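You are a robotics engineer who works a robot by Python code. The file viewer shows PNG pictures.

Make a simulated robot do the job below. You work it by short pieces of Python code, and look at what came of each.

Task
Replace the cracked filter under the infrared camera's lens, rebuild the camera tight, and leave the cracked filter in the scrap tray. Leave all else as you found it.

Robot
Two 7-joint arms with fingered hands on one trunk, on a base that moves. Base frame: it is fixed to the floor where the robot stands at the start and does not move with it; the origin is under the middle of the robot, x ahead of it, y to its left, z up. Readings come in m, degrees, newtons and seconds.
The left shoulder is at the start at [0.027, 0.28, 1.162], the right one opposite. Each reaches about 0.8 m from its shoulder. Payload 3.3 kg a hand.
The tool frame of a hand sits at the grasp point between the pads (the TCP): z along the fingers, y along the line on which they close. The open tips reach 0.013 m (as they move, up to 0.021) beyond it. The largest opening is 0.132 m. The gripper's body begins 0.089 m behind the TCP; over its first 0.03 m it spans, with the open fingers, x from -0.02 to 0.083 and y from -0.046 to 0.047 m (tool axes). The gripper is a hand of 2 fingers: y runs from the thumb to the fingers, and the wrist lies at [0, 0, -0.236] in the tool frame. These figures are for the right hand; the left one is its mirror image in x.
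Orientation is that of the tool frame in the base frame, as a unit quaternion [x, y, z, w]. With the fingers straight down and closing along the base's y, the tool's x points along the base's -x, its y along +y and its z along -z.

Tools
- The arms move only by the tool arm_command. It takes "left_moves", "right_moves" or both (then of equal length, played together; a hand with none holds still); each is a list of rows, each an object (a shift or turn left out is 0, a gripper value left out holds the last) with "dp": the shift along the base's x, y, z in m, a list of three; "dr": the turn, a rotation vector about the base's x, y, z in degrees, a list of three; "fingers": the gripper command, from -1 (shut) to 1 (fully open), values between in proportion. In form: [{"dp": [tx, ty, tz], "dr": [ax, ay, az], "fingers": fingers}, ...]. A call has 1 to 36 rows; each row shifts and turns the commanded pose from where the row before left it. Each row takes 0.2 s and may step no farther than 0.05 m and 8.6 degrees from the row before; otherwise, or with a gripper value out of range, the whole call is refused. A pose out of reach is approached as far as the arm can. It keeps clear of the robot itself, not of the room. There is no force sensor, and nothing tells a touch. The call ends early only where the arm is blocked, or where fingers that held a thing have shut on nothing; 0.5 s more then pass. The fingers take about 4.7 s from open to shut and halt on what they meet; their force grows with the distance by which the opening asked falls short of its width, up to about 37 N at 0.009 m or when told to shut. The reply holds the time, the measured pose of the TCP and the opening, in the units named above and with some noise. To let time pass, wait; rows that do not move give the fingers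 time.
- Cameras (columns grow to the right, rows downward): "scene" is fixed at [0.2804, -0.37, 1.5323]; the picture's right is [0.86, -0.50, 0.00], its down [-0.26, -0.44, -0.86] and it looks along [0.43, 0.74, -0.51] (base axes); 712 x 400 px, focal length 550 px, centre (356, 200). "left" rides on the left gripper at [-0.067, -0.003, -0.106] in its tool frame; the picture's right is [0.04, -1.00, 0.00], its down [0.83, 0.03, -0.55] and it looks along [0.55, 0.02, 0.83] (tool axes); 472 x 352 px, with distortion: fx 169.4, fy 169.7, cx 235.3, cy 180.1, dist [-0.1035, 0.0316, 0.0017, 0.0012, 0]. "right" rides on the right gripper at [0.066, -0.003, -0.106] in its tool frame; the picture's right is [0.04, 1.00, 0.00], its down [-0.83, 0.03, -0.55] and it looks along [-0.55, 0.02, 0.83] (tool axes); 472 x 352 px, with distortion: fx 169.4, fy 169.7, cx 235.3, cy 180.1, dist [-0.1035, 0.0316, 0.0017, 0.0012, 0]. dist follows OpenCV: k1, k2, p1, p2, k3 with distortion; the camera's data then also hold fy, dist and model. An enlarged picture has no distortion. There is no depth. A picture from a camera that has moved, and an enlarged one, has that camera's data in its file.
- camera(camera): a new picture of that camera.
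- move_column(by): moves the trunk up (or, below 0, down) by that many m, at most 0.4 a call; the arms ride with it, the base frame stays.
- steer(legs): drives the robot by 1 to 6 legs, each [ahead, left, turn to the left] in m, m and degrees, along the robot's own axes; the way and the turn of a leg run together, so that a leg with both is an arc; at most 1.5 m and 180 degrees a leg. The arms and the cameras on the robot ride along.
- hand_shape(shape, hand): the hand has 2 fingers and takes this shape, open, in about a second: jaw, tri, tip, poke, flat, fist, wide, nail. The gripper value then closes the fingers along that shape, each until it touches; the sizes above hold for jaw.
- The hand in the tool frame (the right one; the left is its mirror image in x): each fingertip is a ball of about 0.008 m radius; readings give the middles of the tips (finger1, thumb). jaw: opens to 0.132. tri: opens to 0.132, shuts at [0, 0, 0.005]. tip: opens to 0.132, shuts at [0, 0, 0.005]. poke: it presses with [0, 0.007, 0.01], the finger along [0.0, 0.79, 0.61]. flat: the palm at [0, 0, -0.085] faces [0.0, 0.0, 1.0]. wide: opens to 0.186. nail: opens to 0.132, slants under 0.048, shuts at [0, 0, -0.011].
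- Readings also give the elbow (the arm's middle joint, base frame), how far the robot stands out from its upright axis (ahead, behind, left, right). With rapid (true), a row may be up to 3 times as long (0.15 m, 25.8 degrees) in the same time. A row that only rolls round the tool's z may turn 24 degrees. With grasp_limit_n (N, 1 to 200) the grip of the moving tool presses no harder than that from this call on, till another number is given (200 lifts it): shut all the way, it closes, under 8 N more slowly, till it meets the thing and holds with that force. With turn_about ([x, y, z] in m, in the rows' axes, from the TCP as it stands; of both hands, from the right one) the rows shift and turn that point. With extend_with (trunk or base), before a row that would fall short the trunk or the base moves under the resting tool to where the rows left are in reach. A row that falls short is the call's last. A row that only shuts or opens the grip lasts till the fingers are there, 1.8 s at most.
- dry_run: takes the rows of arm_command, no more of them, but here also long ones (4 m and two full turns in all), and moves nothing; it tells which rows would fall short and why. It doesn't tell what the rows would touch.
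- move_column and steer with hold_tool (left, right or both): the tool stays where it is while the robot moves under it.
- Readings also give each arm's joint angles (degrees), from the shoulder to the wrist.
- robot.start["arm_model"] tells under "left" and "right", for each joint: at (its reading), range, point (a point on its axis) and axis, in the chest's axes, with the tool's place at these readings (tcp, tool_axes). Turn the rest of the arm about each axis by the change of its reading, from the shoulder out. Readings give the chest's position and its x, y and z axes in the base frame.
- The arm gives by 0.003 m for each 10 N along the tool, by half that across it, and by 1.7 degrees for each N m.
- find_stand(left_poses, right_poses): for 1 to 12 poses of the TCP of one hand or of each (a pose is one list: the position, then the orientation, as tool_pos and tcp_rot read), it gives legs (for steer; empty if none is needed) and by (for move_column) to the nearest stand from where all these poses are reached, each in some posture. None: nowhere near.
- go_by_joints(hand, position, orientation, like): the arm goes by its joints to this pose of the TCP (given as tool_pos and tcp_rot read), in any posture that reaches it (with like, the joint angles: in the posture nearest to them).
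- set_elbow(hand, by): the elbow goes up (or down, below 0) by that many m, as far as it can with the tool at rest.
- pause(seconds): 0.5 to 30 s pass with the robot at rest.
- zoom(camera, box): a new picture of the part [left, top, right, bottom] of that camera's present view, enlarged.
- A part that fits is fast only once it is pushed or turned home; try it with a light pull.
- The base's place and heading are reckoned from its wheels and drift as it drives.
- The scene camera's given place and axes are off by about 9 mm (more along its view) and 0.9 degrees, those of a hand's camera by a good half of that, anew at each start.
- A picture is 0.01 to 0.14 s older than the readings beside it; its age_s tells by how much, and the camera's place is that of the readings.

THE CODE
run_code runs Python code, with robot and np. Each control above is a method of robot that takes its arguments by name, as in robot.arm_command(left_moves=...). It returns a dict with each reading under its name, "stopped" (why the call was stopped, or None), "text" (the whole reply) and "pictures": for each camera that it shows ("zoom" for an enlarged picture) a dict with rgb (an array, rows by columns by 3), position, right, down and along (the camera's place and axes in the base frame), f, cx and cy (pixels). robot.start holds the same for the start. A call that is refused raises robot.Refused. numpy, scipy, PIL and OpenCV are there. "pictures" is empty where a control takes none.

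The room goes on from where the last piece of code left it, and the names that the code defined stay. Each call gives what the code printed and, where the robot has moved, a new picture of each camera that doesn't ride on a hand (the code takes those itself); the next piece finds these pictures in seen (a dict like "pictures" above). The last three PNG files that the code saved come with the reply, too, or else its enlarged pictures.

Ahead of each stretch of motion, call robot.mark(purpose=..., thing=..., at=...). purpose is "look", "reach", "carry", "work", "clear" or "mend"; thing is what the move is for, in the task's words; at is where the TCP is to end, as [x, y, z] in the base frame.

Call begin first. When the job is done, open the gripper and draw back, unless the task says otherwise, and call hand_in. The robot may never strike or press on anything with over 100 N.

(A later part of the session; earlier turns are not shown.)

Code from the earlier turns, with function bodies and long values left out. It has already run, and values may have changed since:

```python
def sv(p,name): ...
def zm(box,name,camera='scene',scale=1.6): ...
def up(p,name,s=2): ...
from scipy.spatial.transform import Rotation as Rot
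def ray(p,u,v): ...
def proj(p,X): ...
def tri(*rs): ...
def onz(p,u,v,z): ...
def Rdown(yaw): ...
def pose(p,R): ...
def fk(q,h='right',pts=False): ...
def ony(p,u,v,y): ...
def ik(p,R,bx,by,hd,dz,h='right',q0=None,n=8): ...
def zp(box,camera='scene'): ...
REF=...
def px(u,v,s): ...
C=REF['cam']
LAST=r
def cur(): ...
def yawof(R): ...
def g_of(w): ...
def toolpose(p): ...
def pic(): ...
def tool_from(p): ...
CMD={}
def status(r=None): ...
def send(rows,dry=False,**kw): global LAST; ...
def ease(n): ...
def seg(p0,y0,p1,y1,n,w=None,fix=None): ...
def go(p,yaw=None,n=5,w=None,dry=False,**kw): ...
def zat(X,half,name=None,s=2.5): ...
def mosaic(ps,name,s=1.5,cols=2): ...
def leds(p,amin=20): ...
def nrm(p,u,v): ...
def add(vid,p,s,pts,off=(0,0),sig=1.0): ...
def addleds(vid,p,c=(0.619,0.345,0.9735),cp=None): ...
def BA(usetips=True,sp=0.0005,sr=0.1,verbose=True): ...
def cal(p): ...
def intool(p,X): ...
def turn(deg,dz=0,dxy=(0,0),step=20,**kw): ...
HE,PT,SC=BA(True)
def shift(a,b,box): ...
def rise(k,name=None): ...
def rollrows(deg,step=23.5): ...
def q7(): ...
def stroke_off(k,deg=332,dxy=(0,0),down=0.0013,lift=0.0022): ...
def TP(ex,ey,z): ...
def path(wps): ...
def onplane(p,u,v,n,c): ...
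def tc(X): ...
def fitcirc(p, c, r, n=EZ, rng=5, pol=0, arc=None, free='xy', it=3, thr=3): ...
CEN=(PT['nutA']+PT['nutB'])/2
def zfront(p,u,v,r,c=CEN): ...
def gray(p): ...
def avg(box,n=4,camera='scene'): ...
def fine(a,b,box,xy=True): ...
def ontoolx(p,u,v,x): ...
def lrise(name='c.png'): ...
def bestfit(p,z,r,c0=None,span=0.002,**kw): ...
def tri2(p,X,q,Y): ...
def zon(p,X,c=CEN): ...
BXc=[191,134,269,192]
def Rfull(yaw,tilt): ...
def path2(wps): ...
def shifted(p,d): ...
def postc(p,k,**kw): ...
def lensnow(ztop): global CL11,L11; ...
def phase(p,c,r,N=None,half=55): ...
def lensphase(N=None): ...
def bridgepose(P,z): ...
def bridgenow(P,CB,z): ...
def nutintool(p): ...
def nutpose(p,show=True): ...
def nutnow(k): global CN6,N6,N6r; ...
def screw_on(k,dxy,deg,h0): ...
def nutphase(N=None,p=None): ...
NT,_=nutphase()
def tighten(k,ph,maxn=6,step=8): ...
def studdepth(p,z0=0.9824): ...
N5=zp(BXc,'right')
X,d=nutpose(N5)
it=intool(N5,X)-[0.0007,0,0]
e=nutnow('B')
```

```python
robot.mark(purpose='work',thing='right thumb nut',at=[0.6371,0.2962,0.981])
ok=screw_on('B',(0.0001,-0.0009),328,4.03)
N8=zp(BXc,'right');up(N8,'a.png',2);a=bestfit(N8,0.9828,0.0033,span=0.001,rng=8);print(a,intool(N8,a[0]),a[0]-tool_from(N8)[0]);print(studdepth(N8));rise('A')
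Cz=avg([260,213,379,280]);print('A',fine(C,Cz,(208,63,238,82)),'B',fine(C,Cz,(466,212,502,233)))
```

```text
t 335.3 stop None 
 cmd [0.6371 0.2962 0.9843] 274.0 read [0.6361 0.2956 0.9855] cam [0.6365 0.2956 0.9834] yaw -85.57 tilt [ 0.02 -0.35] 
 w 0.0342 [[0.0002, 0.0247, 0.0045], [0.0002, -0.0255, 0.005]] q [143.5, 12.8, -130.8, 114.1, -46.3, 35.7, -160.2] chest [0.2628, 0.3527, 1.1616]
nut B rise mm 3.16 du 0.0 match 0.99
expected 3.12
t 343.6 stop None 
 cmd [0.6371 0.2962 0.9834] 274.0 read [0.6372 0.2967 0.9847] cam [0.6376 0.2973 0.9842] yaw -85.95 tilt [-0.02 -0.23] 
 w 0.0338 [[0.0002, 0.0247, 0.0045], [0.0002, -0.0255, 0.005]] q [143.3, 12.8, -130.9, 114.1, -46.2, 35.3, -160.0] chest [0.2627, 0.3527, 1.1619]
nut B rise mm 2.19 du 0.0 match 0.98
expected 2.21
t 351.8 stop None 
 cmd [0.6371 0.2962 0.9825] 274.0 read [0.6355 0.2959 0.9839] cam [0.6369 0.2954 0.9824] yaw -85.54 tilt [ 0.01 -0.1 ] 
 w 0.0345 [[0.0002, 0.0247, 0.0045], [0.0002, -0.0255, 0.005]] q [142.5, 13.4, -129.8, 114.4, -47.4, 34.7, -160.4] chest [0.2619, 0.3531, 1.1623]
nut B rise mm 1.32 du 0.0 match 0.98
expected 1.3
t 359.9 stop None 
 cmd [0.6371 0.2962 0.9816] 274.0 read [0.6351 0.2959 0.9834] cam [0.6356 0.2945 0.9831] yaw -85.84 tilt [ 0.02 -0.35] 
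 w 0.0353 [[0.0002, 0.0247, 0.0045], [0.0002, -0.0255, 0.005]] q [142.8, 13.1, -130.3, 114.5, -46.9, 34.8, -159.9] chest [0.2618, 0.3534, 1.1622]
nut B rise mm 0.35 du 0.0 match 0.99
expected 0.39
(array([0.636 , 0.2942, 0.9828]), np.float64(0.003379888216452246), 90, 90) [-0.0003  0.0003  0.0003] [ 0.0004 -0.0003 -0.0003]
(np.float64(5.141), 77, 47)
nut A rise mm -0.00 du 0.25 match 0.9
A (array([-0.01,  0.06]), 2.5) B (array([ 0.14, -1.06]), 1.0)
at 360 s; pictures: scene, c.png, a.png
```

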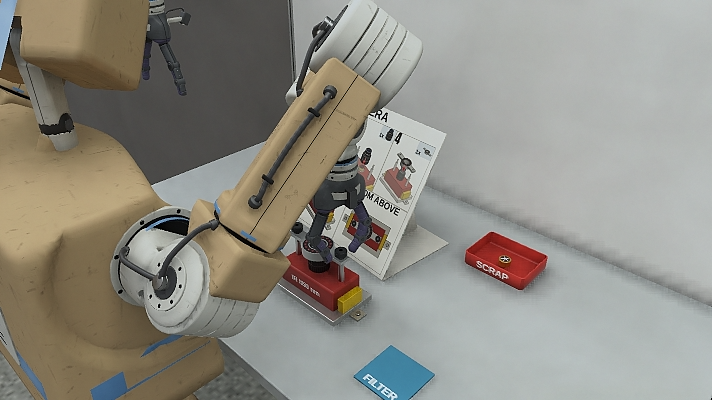

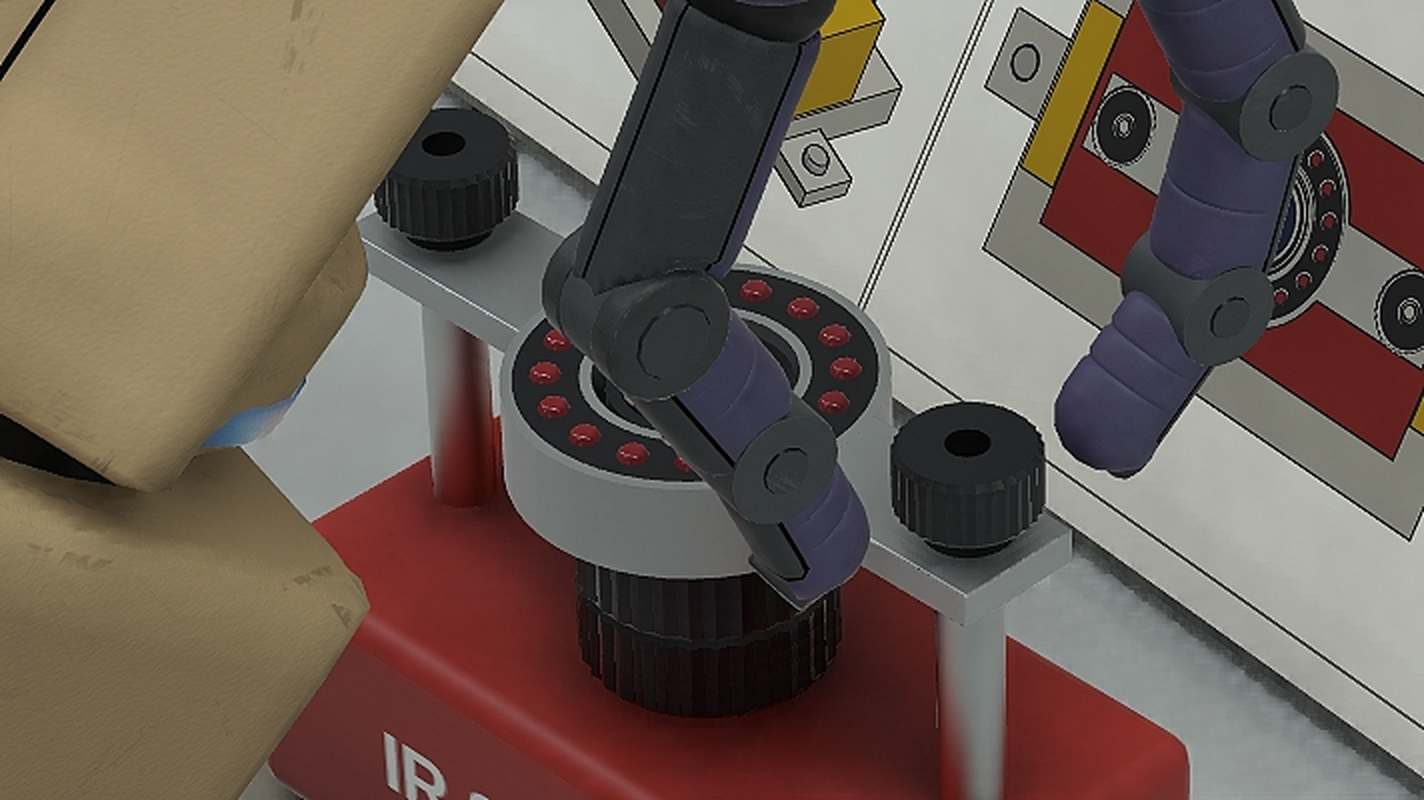

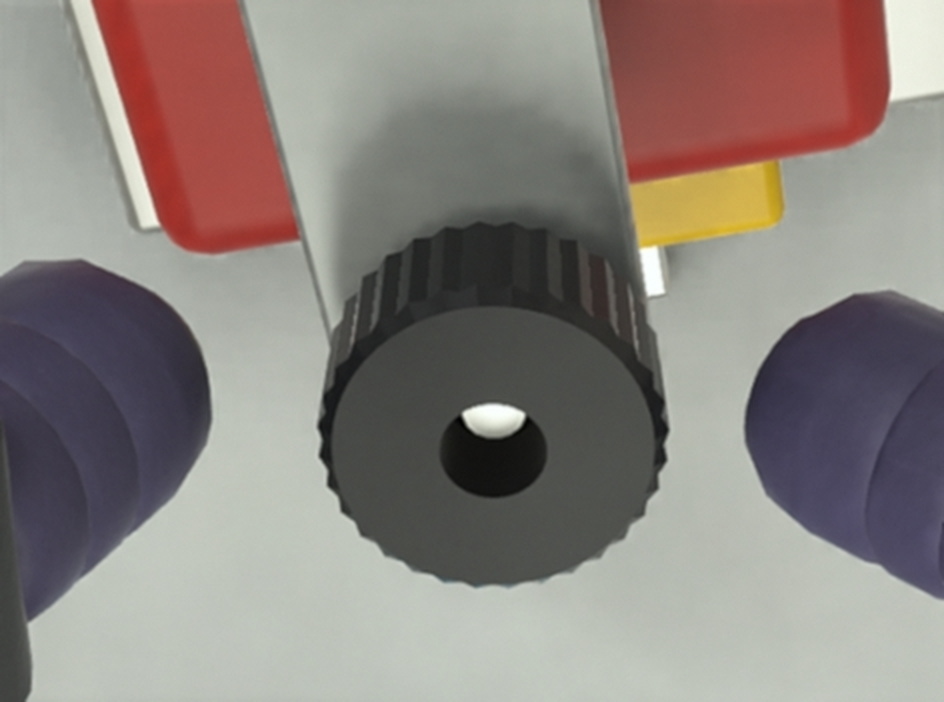

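```python
KN=[];nutphase(NT)
send([{'fingers':-1},{'dr':[0,0,-8],'dp':[0.0002,0,-0.0003]}]+rollrows(-102,21),grasp_limit_n=30);status();nutphase(NT);print(studdepth(KN[-1]))
for dg in (35,25):
    send(rollrows(-dg,9));status();nutphase(NT);print(studdepth(KN[-1]))
Cz=avg([260,213,379,280]);print('B',fine(C,Cz,(470,212,502,233)))
mosaic(KN,'a.png');mosaic([Cz.astype(np.uint8)],'c.png',2,1)
```

```text
teeth 32 phase in hand 1.45 in room 5.61 amp 13.7 lag 0.16 off [-0.5828  0.3528]
t 362.5 stop None 
 cmd [0.6373 0.2962 0.9813] 164.0 read [0.6358 0.2969 0.9821] cam [0.6352 0.2951 0.9818] yaw 164.10 tilt [-0.08  0.15] 
 w 0.0186 [[0.0001, 0.0166, 0.0036], [0.0006, -0.0154, 0.0042]] q [135.5, 17.7, -119.4, 113.5, -60.0, 31.8, -53.2] chest [0.2633, 0.3542, 1.1615]
teeth 32 phase in hand -0.78 in room 5.83 amp 13.0 lag 0.10 off [-0.3898  0.3969]
(np.float64(4.866), 77, 47)
t 363.7 stop None 
 cmd [0.6373 0.2962 0.9813] 129.0 read [0.6361 0.2966 0.9818] cam [0.6361 0.2956 0.9807] yaw 128.88 tilt [0.07 0.07] 
 w 0.0186 [[0.0001, 0.0166, 0.0036], [0.0006, -0.0154, 0.0042]] q [133.6, 18.4, -116.5, 113.0, -63.5, 31.1, -18.8] chest [0.2636, 0.3538, 1.1615]
teeth 32 phase in hand -0.27 in room 4.85 amp 17.0 lag -0.12 off [0.2994 0.3051]
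(np.float64(4.714), 77, 47)
t 364.7 stop None 
 cmd [0.6373 0.2962 0.9813] 104.0 read [0.6372 0.2962 0.9836] cam [0.6366 0.295  0.9818] yaw 104.04 tilt [ 0.18 -0.17] 
 w 0.0186 [[0.0001, 0.0166, 0.0036], [0.0006, -0.0154, 0.0042]] q [132.3, 18.6, -114.7, 112.8, -65.7, 30.6, 5.6] chest [0.2629, 0.3544, 1.1624]
teeth 32 phase in hand 0.32 in room 3.12 amp 25.4 lag 0.04 off [-0.3735  0.3204]
(np.float64(4.64), 77, 47)
B (array([0.23, 0.25]), 1.8)
at 365 s; pictures: scene, a.png, c.png
```

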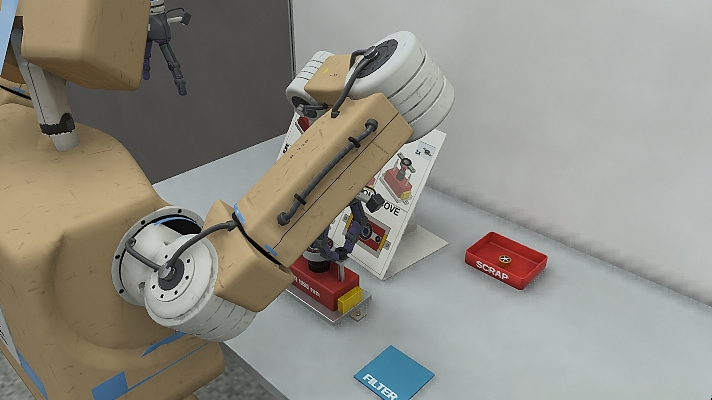

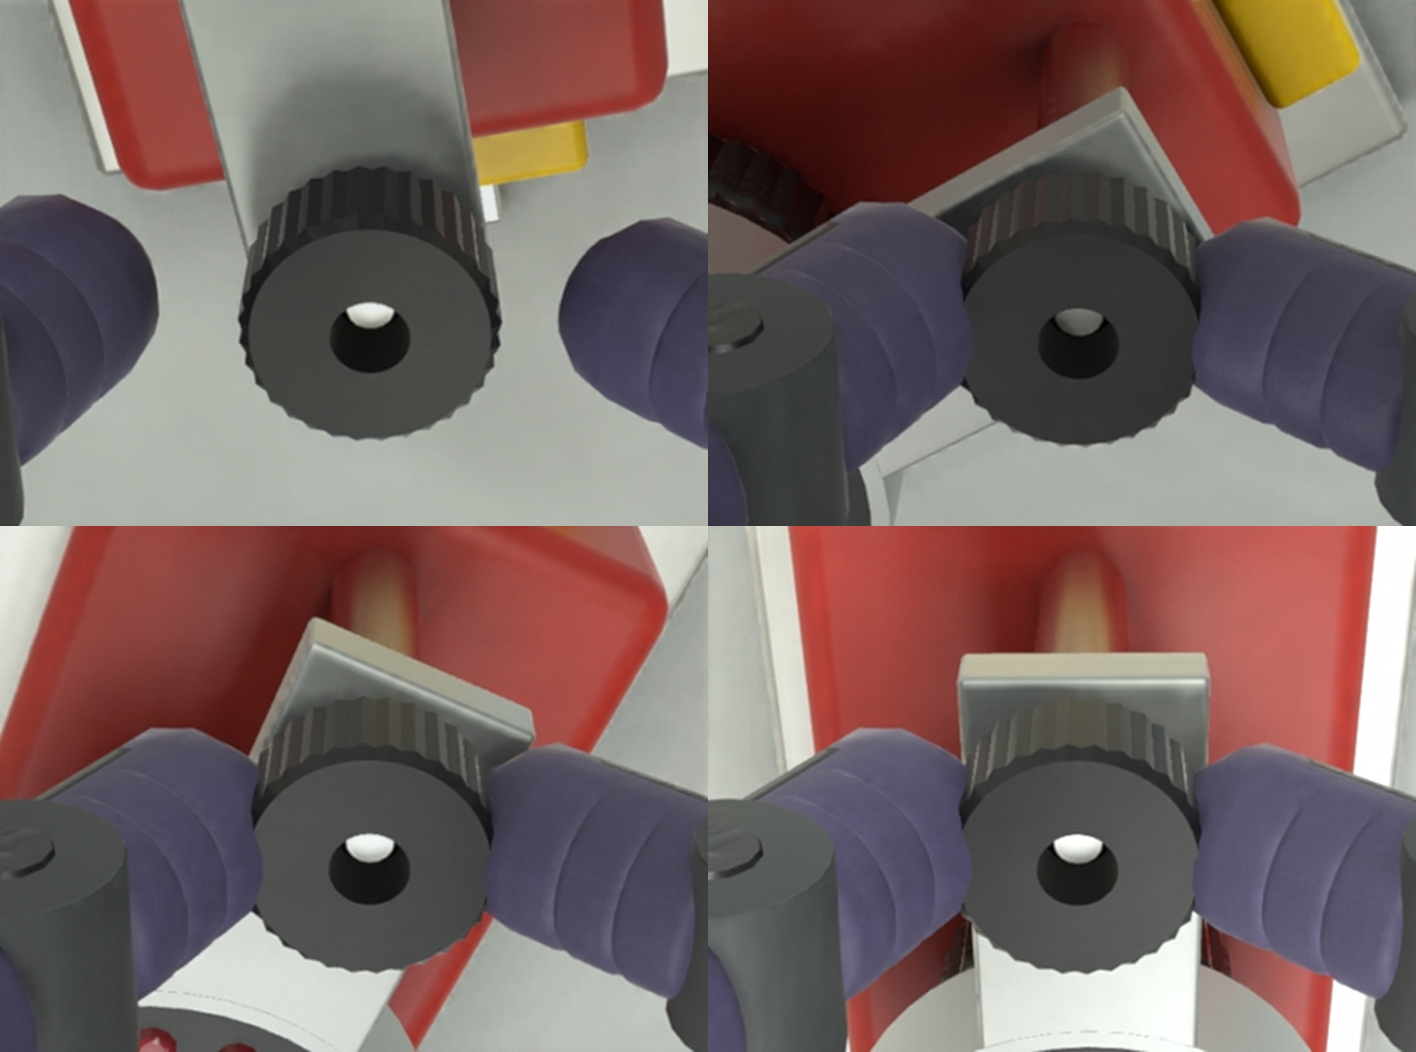

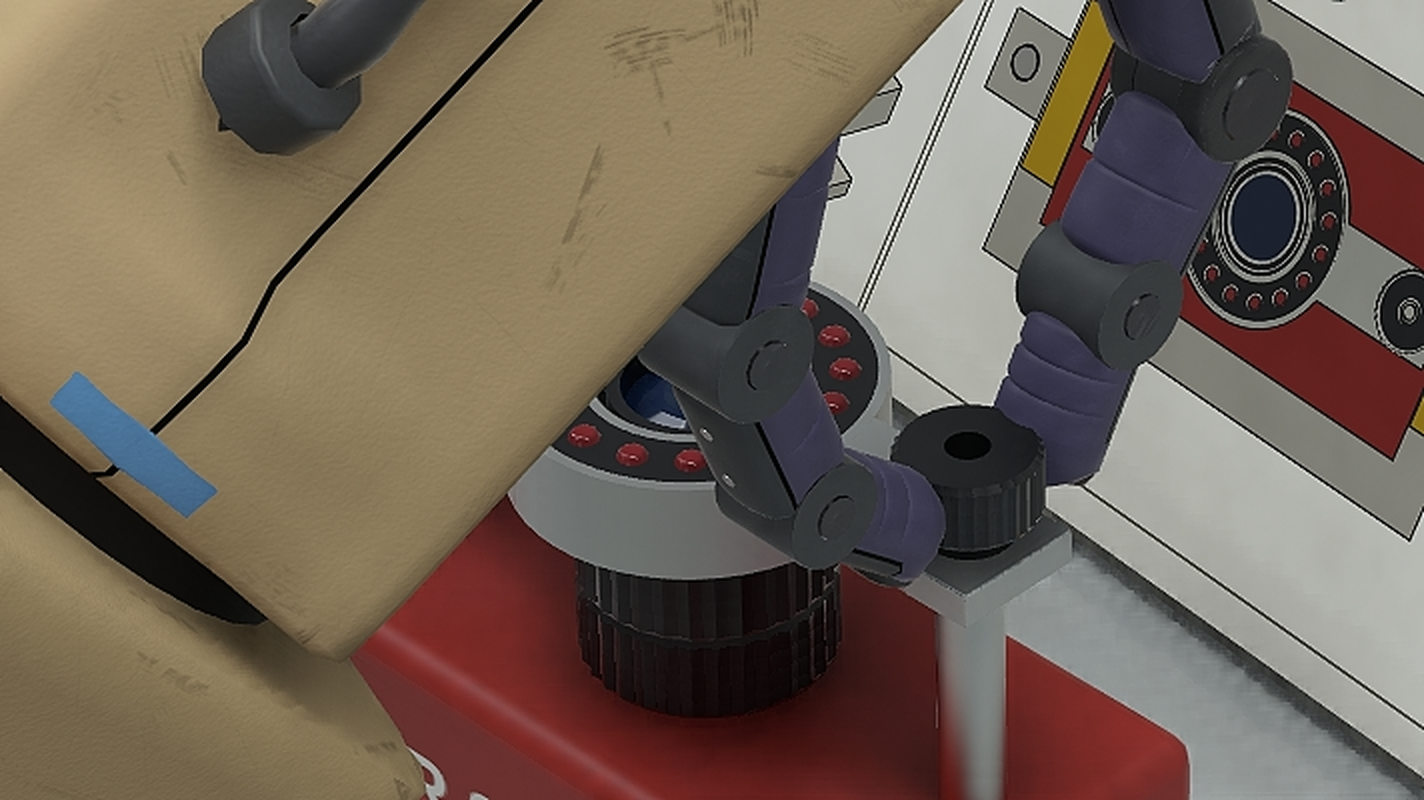

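```python
ph=0.32;KN=[]
for i in range(6):
    send([{'dr':[0,0,-7.5]}]*2);_,p2=nutphase(NT);slip=(p2-ph+1)%(360/NT)-1;ph=p2
    Cz=avg([260,213,379,280],2);lag=(yawof(Rot.from_quat(LAST['right_tcp_rot']))-CMD['yaw']+180)%360-180
    print('   yaw',round(CMD['yaw']),'slip %.1f'%slip,'read lag %.2f'%lag,studdepth(KN[-1]),fine(C,Cz,(470,212,502,233)))
    if slip>3.0 or lag>0.9: break
status();mosaic(KN[-4:],'a.png');mosaic([Cz.astype(np.uint8)],'c.png',2,1)
```

```text
teeth 32 phase in hand 1.66 in room 0.88 amp 15.6 lag 0.22 off [-0.0551  0.4005]
   yaw 89 slip 1.3 read lag 0.35 (np.float64(4.634), 77, 47) (array([0.22, 0.37]), 1.5)
teeth 32 phase in hand 3.73 in room 10.25 amp 3.2 lag 0.02 off [-0.0342  0.4228]
   yaw 74 slip 2.1 read lag -0.01 (np.float64(4.652), 77, 47) (array([0.24, 0.47]), 1.5)
teeth 32 phase in hand 2.42 in room 5.05 amp 8.9 lag -0.12 off [-2.7708  0.6362]
   yaw 59 slip 9.9 read lag -0.18 (np.float64(4.823), 77, 47) (array([0.19, 0.51]), 1.4)
t 367.1 stop None 
 cmd [0.6373 0.2962 0.9813] 59.0 read [0.6354 0.2924 0.9827] cam [0.6339 0.2925 0.9813] yaw 58.88 tilt [-0.22 -0.33] 
 w 0.0187 [[0.0001, 0.0166, 0.0036], [-0.0001, -0.0143, 0.005]] q [129.7, 19.8, -110.8, 112.2, -70.2, 30.0, 49.4] chest [0.262, 0.3524, 1.1614]
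at 367 s; pictures: scene, a.png, c.png
```

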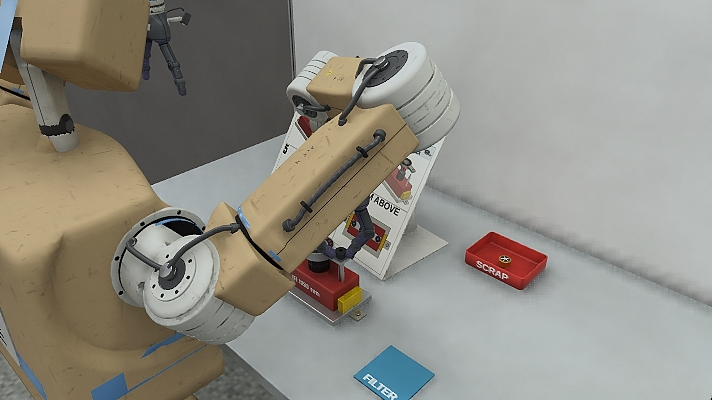

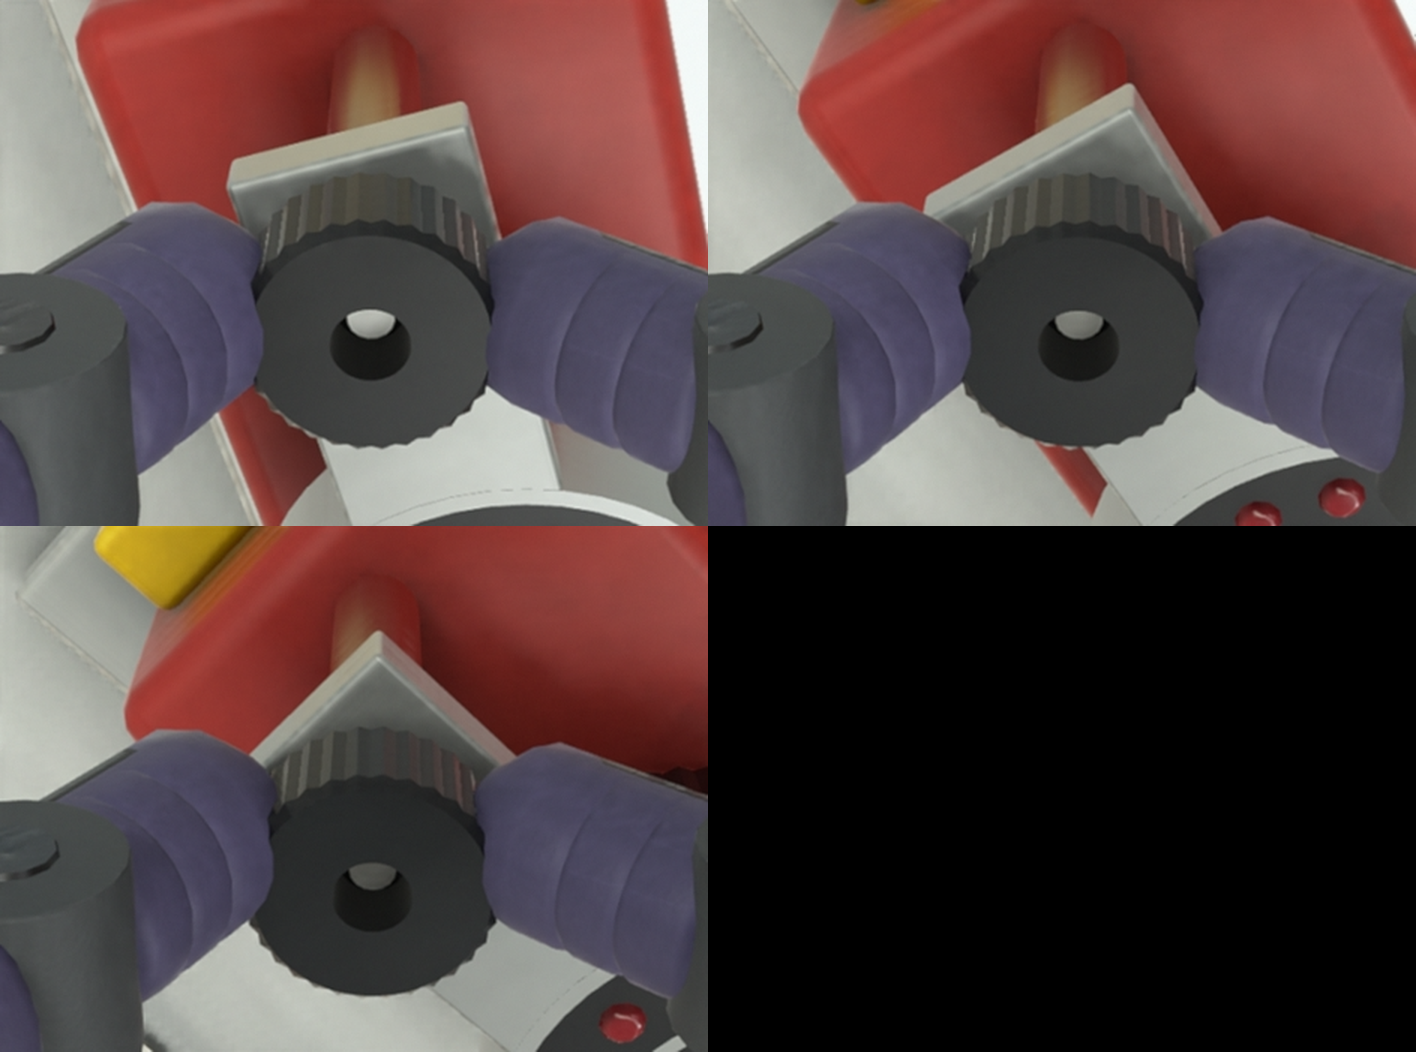

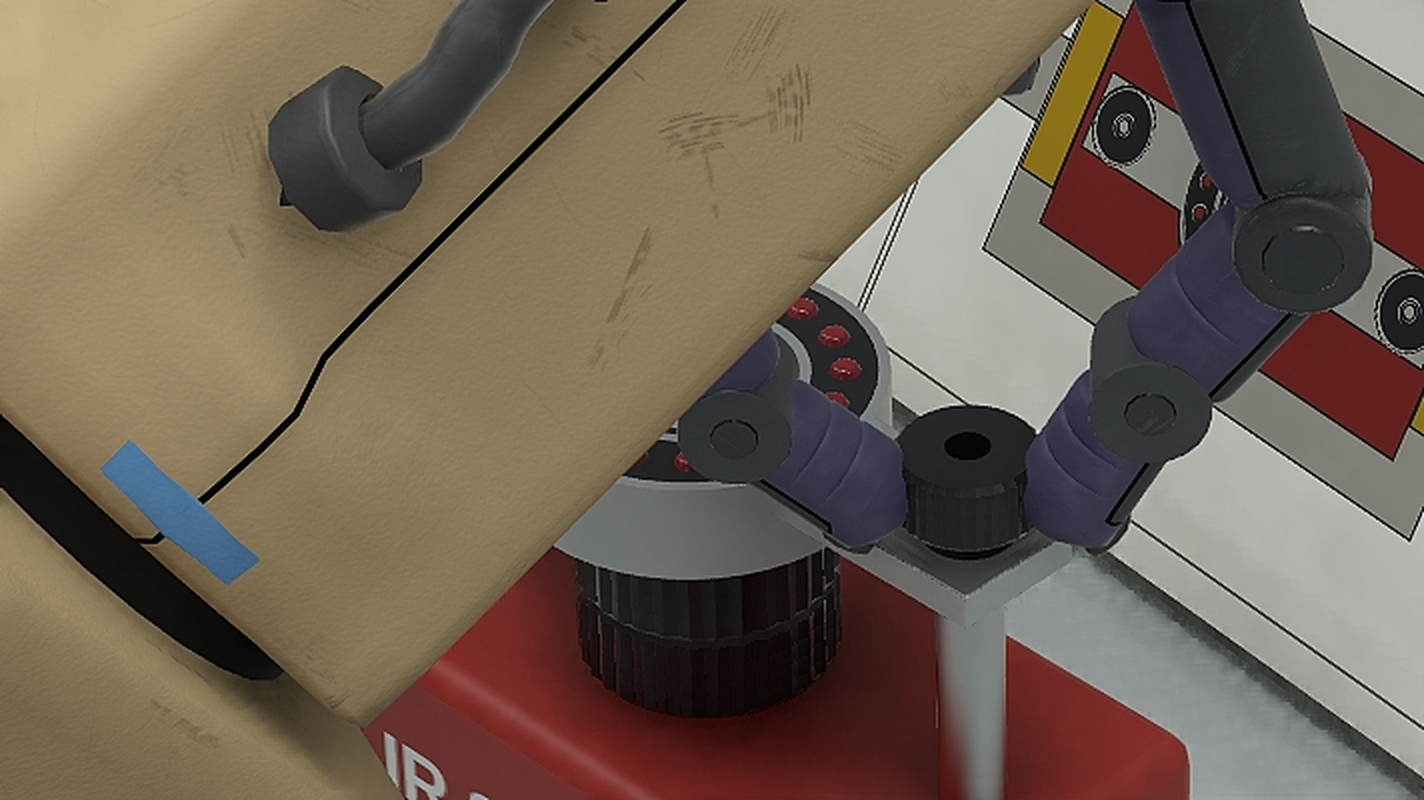

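```python
robot.mark(purpose='clear',thing='right thumb nut',at=[float(x) for x in CMD['p']])
send([{'fingers':g_of(0.04)}]);status();nutphase(NT);print(studdepth(KN[-1]))
Cz=avg([260,213,379,280],6);print('B',fine(C,Cz,(470,212,502,233)),fine(C,Cz,(452,198,515,215)))
mosaic(KN[-2:],'a.png');mosaic([Cz.astype(np.uint8)],'c.png',2,1)
```

```text
t 368.2 stop None 
 cmd [0.6373 0.2962 0.9813] 59.0 read [0.637  0.2955 0.9818] cam [0.6347 0.2958 0.9813] yaw 59.00 tilt [-0.06 -0.15] 
 w 0.0416 [[0.0003, 0.0276, 0.0052], [-0.0002, -0.0283, 0.0039]] q [129.7, 19.7, -110.7, 112.0, -70.1, 30.0, 49.4] chest [0.2621, 0.3528, 1.1616]
teeth 32 phase in hand 3.27 in room 6.01 amp 9.0 lag -0.00 off [ 0.3054 -0.0579]
(np.float64(4.995), 74, 47)
B (array([0.13, 0.14]), 1.1) (array([0.11, 0.08]), 2.2)
at 368 s; pictures: scene, a.png, c.png
```

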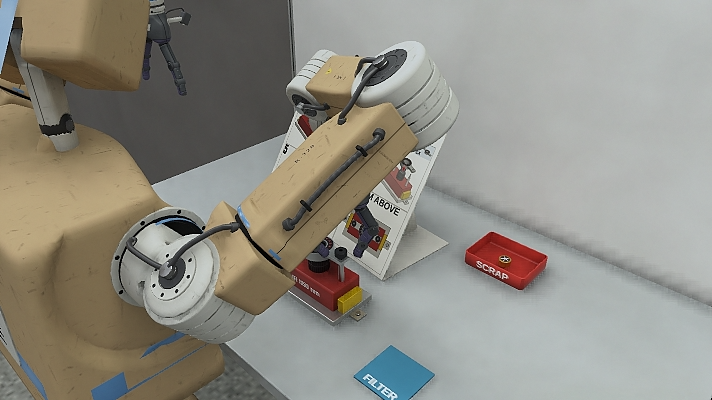

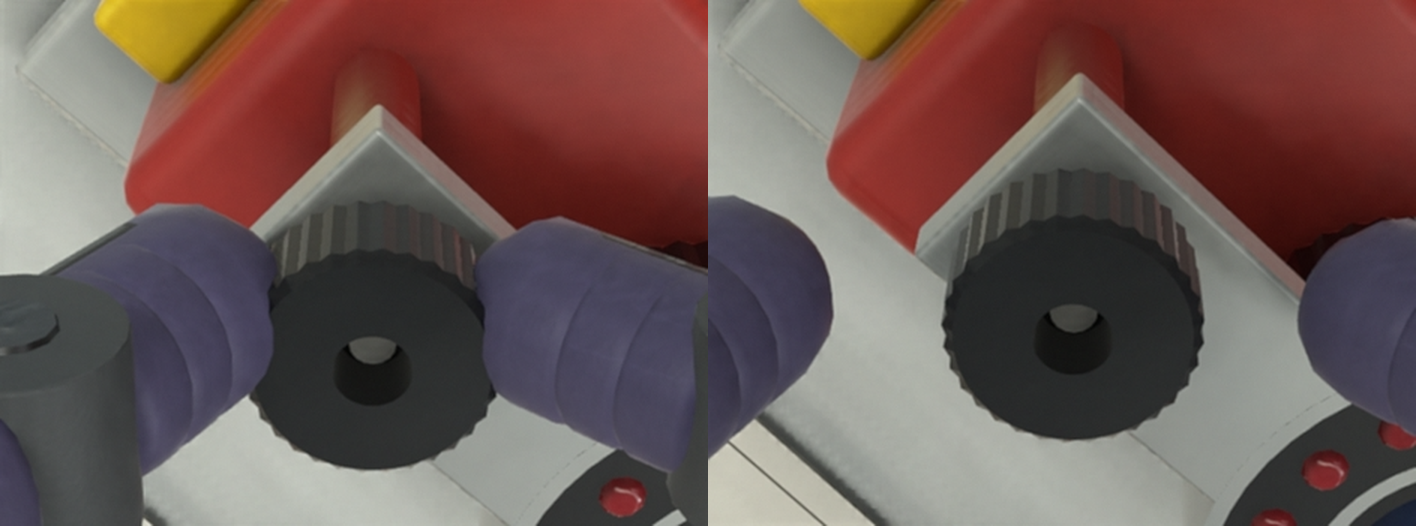

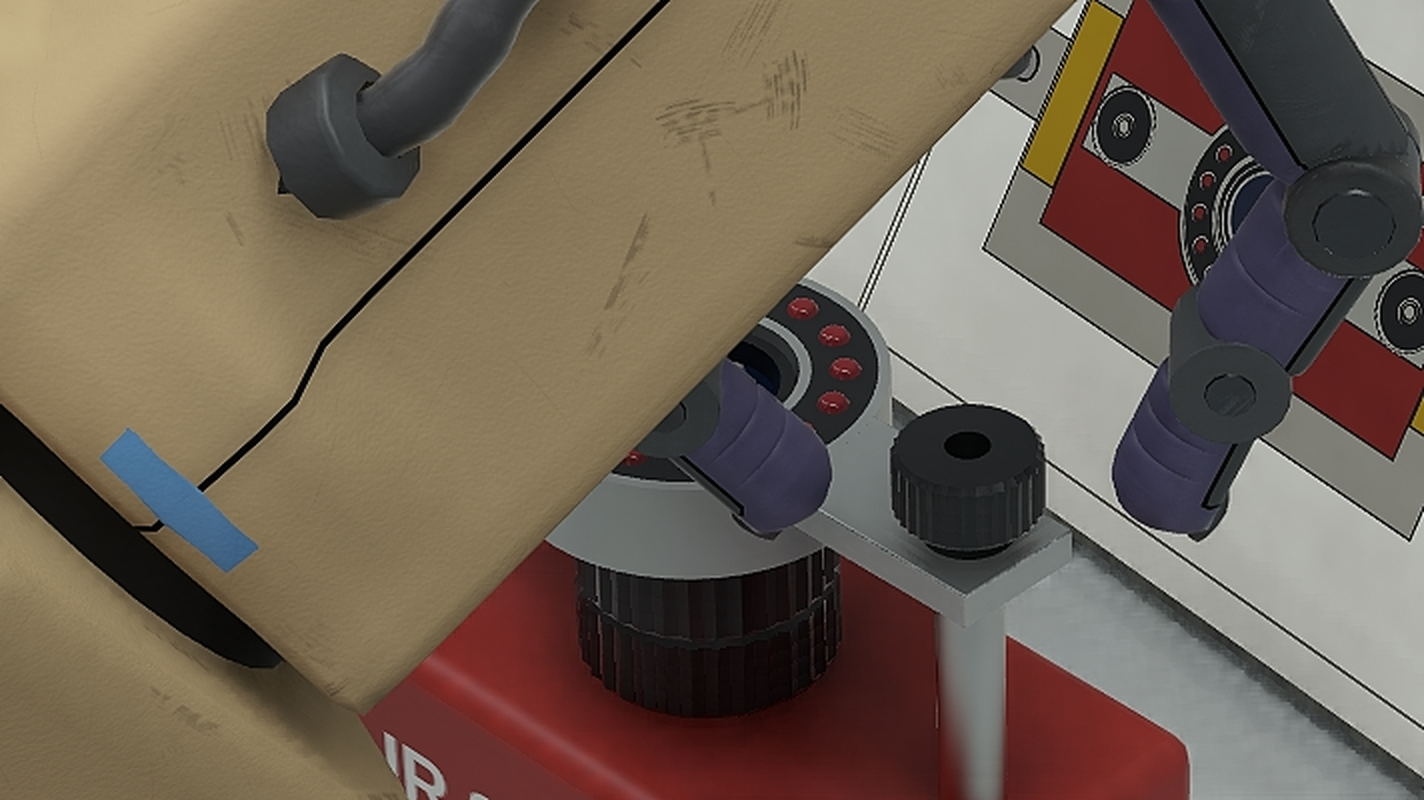

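```python
p0=CMD['p'].copy();pE=np.array([0.535,0.43,1.13])
robot.mark(purpose='clear',thing='infrared camera',at=[float(x) for x in pE])
rows=path([(3,p0+[0,0,0.05],59,0.06),(11,pE,20,0.132)]);send(rows,dry=True);send(rows);status()
Cz=avg([260,213,379,280],6)
for n,b in dict(nutA=(208,63,238,82),nutAtop=(192,50,256,70),nutB=(470,212,502,233),nutBtop=(452,198,515,215),lensfoot=(325,345,390,364),body=(120,265,160,300)).items(): print(n,fine(C,Cz,b))
print('lens top',zon(C,bestfit(dict(C,rgb=Cz),0.9656,0.0119,c0=CEN,span=0.0005,arc=(0,140))[0]),zon(C,bestfit(C,0.9656,0.0119,c0=CEN,span=0.0005,arc=(0,140))[0]))
mosaic([C,Cz.astype(np.uint8)],'a.png',1.6,1)
mosaic([REF['tray'],zp([446,228,565,295]),REF['fil'],zp([335,333,454,400]),REF['sheet'],zp([250,60,470,290])],'b.png',0.9,2)
zat(PT['ring'],55,'c.png',2)
```

```text
every row is in reach
right fingertips at the last pose, as now bent (base frame): [[0.525, 0.456, 1.126], [0.544, 0.402, 1.127]]
t 371.9 stop None 
 cmd [0.535 0.43  1.13 ] 20.0 read [0.5357 0.4308 1.1316] cam [0.5347 0.431  1.1303] yaw 20.03 tilt [ 0.02 -0.3 ] 
 w 0.1318 [[-0.0001, 0.0741, 0.0049], [0.0005, -0.0745, 0.0048]] q [153.5, -9.9, -106.2, 81.8, -70.4, 63.6, 91.4] chest [0.2625, 0.354, 1.1623]
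nutA (array([0.02, 0.06]), 0.7)
nutAtop (array([0.24, 0.04]), 2.9)
nutB (array([0.06, 0.12]), 0.6)
nutBtop (array([0.12, 0.08]), 2.3)
lensfoot (array([-0.37,  0.15]), 1.7)
body (array([ 0.13, -0.19]), 3.1)
lens top (np.float64(0.9656436766479194), array([ 0., -0.])) (np.float64(0.9656535150095008), array([ 0., -0.]))
at 372 s; pictures: scene, a.png, b.png, c.png
```

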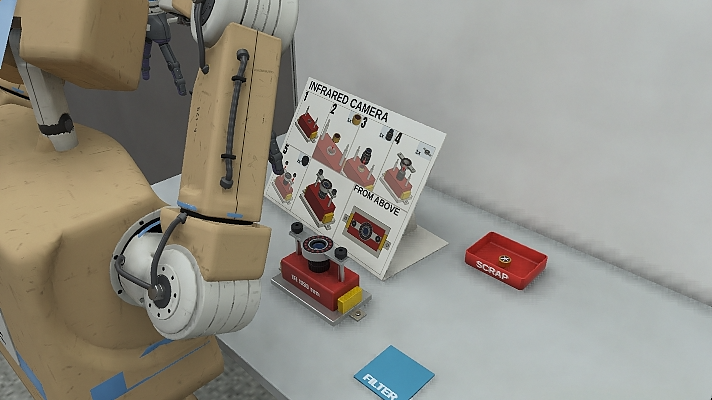

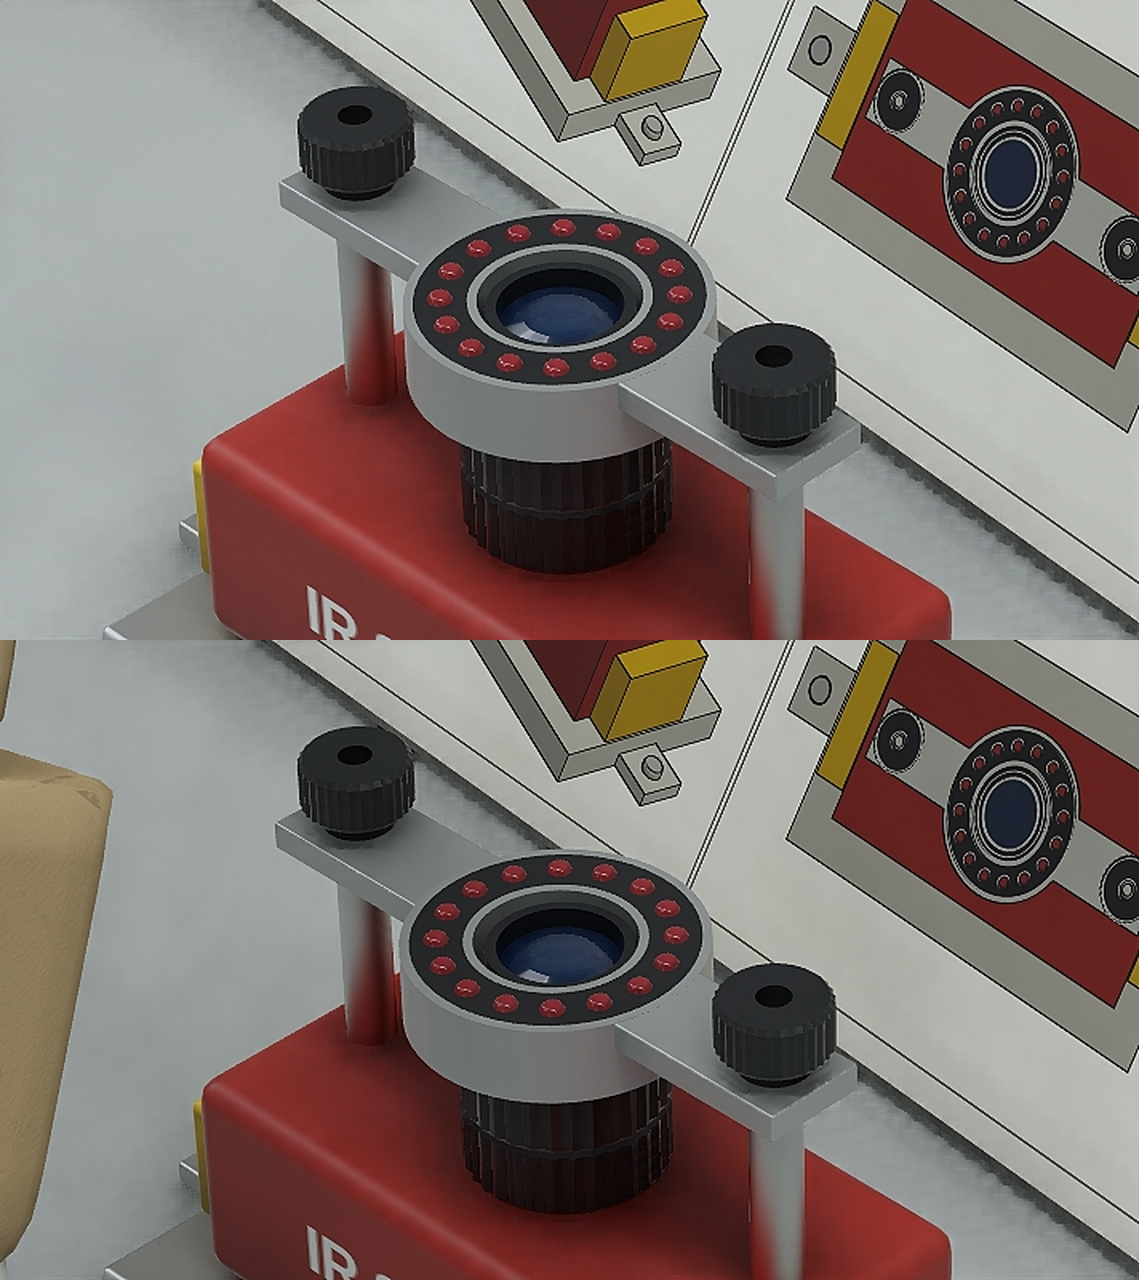

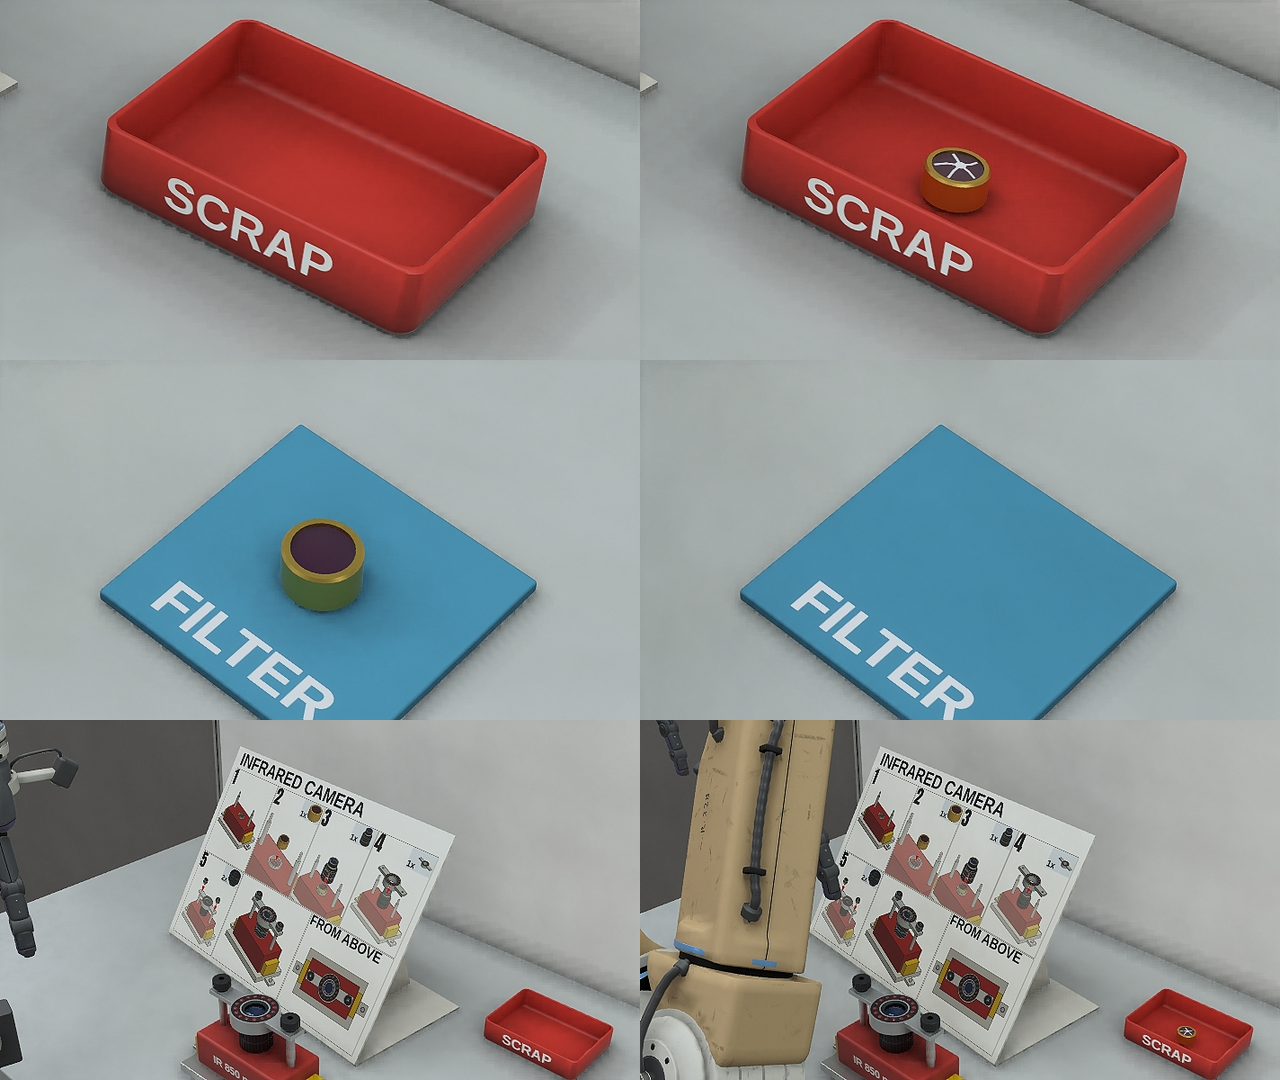

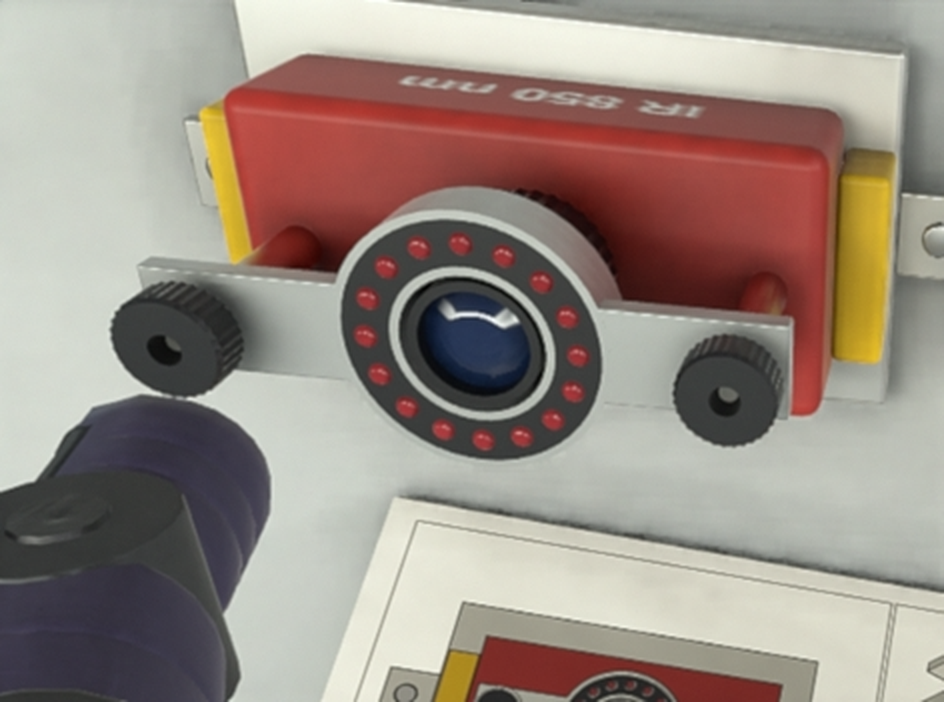

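Request:
hand_in()

```text
Handed in.
```

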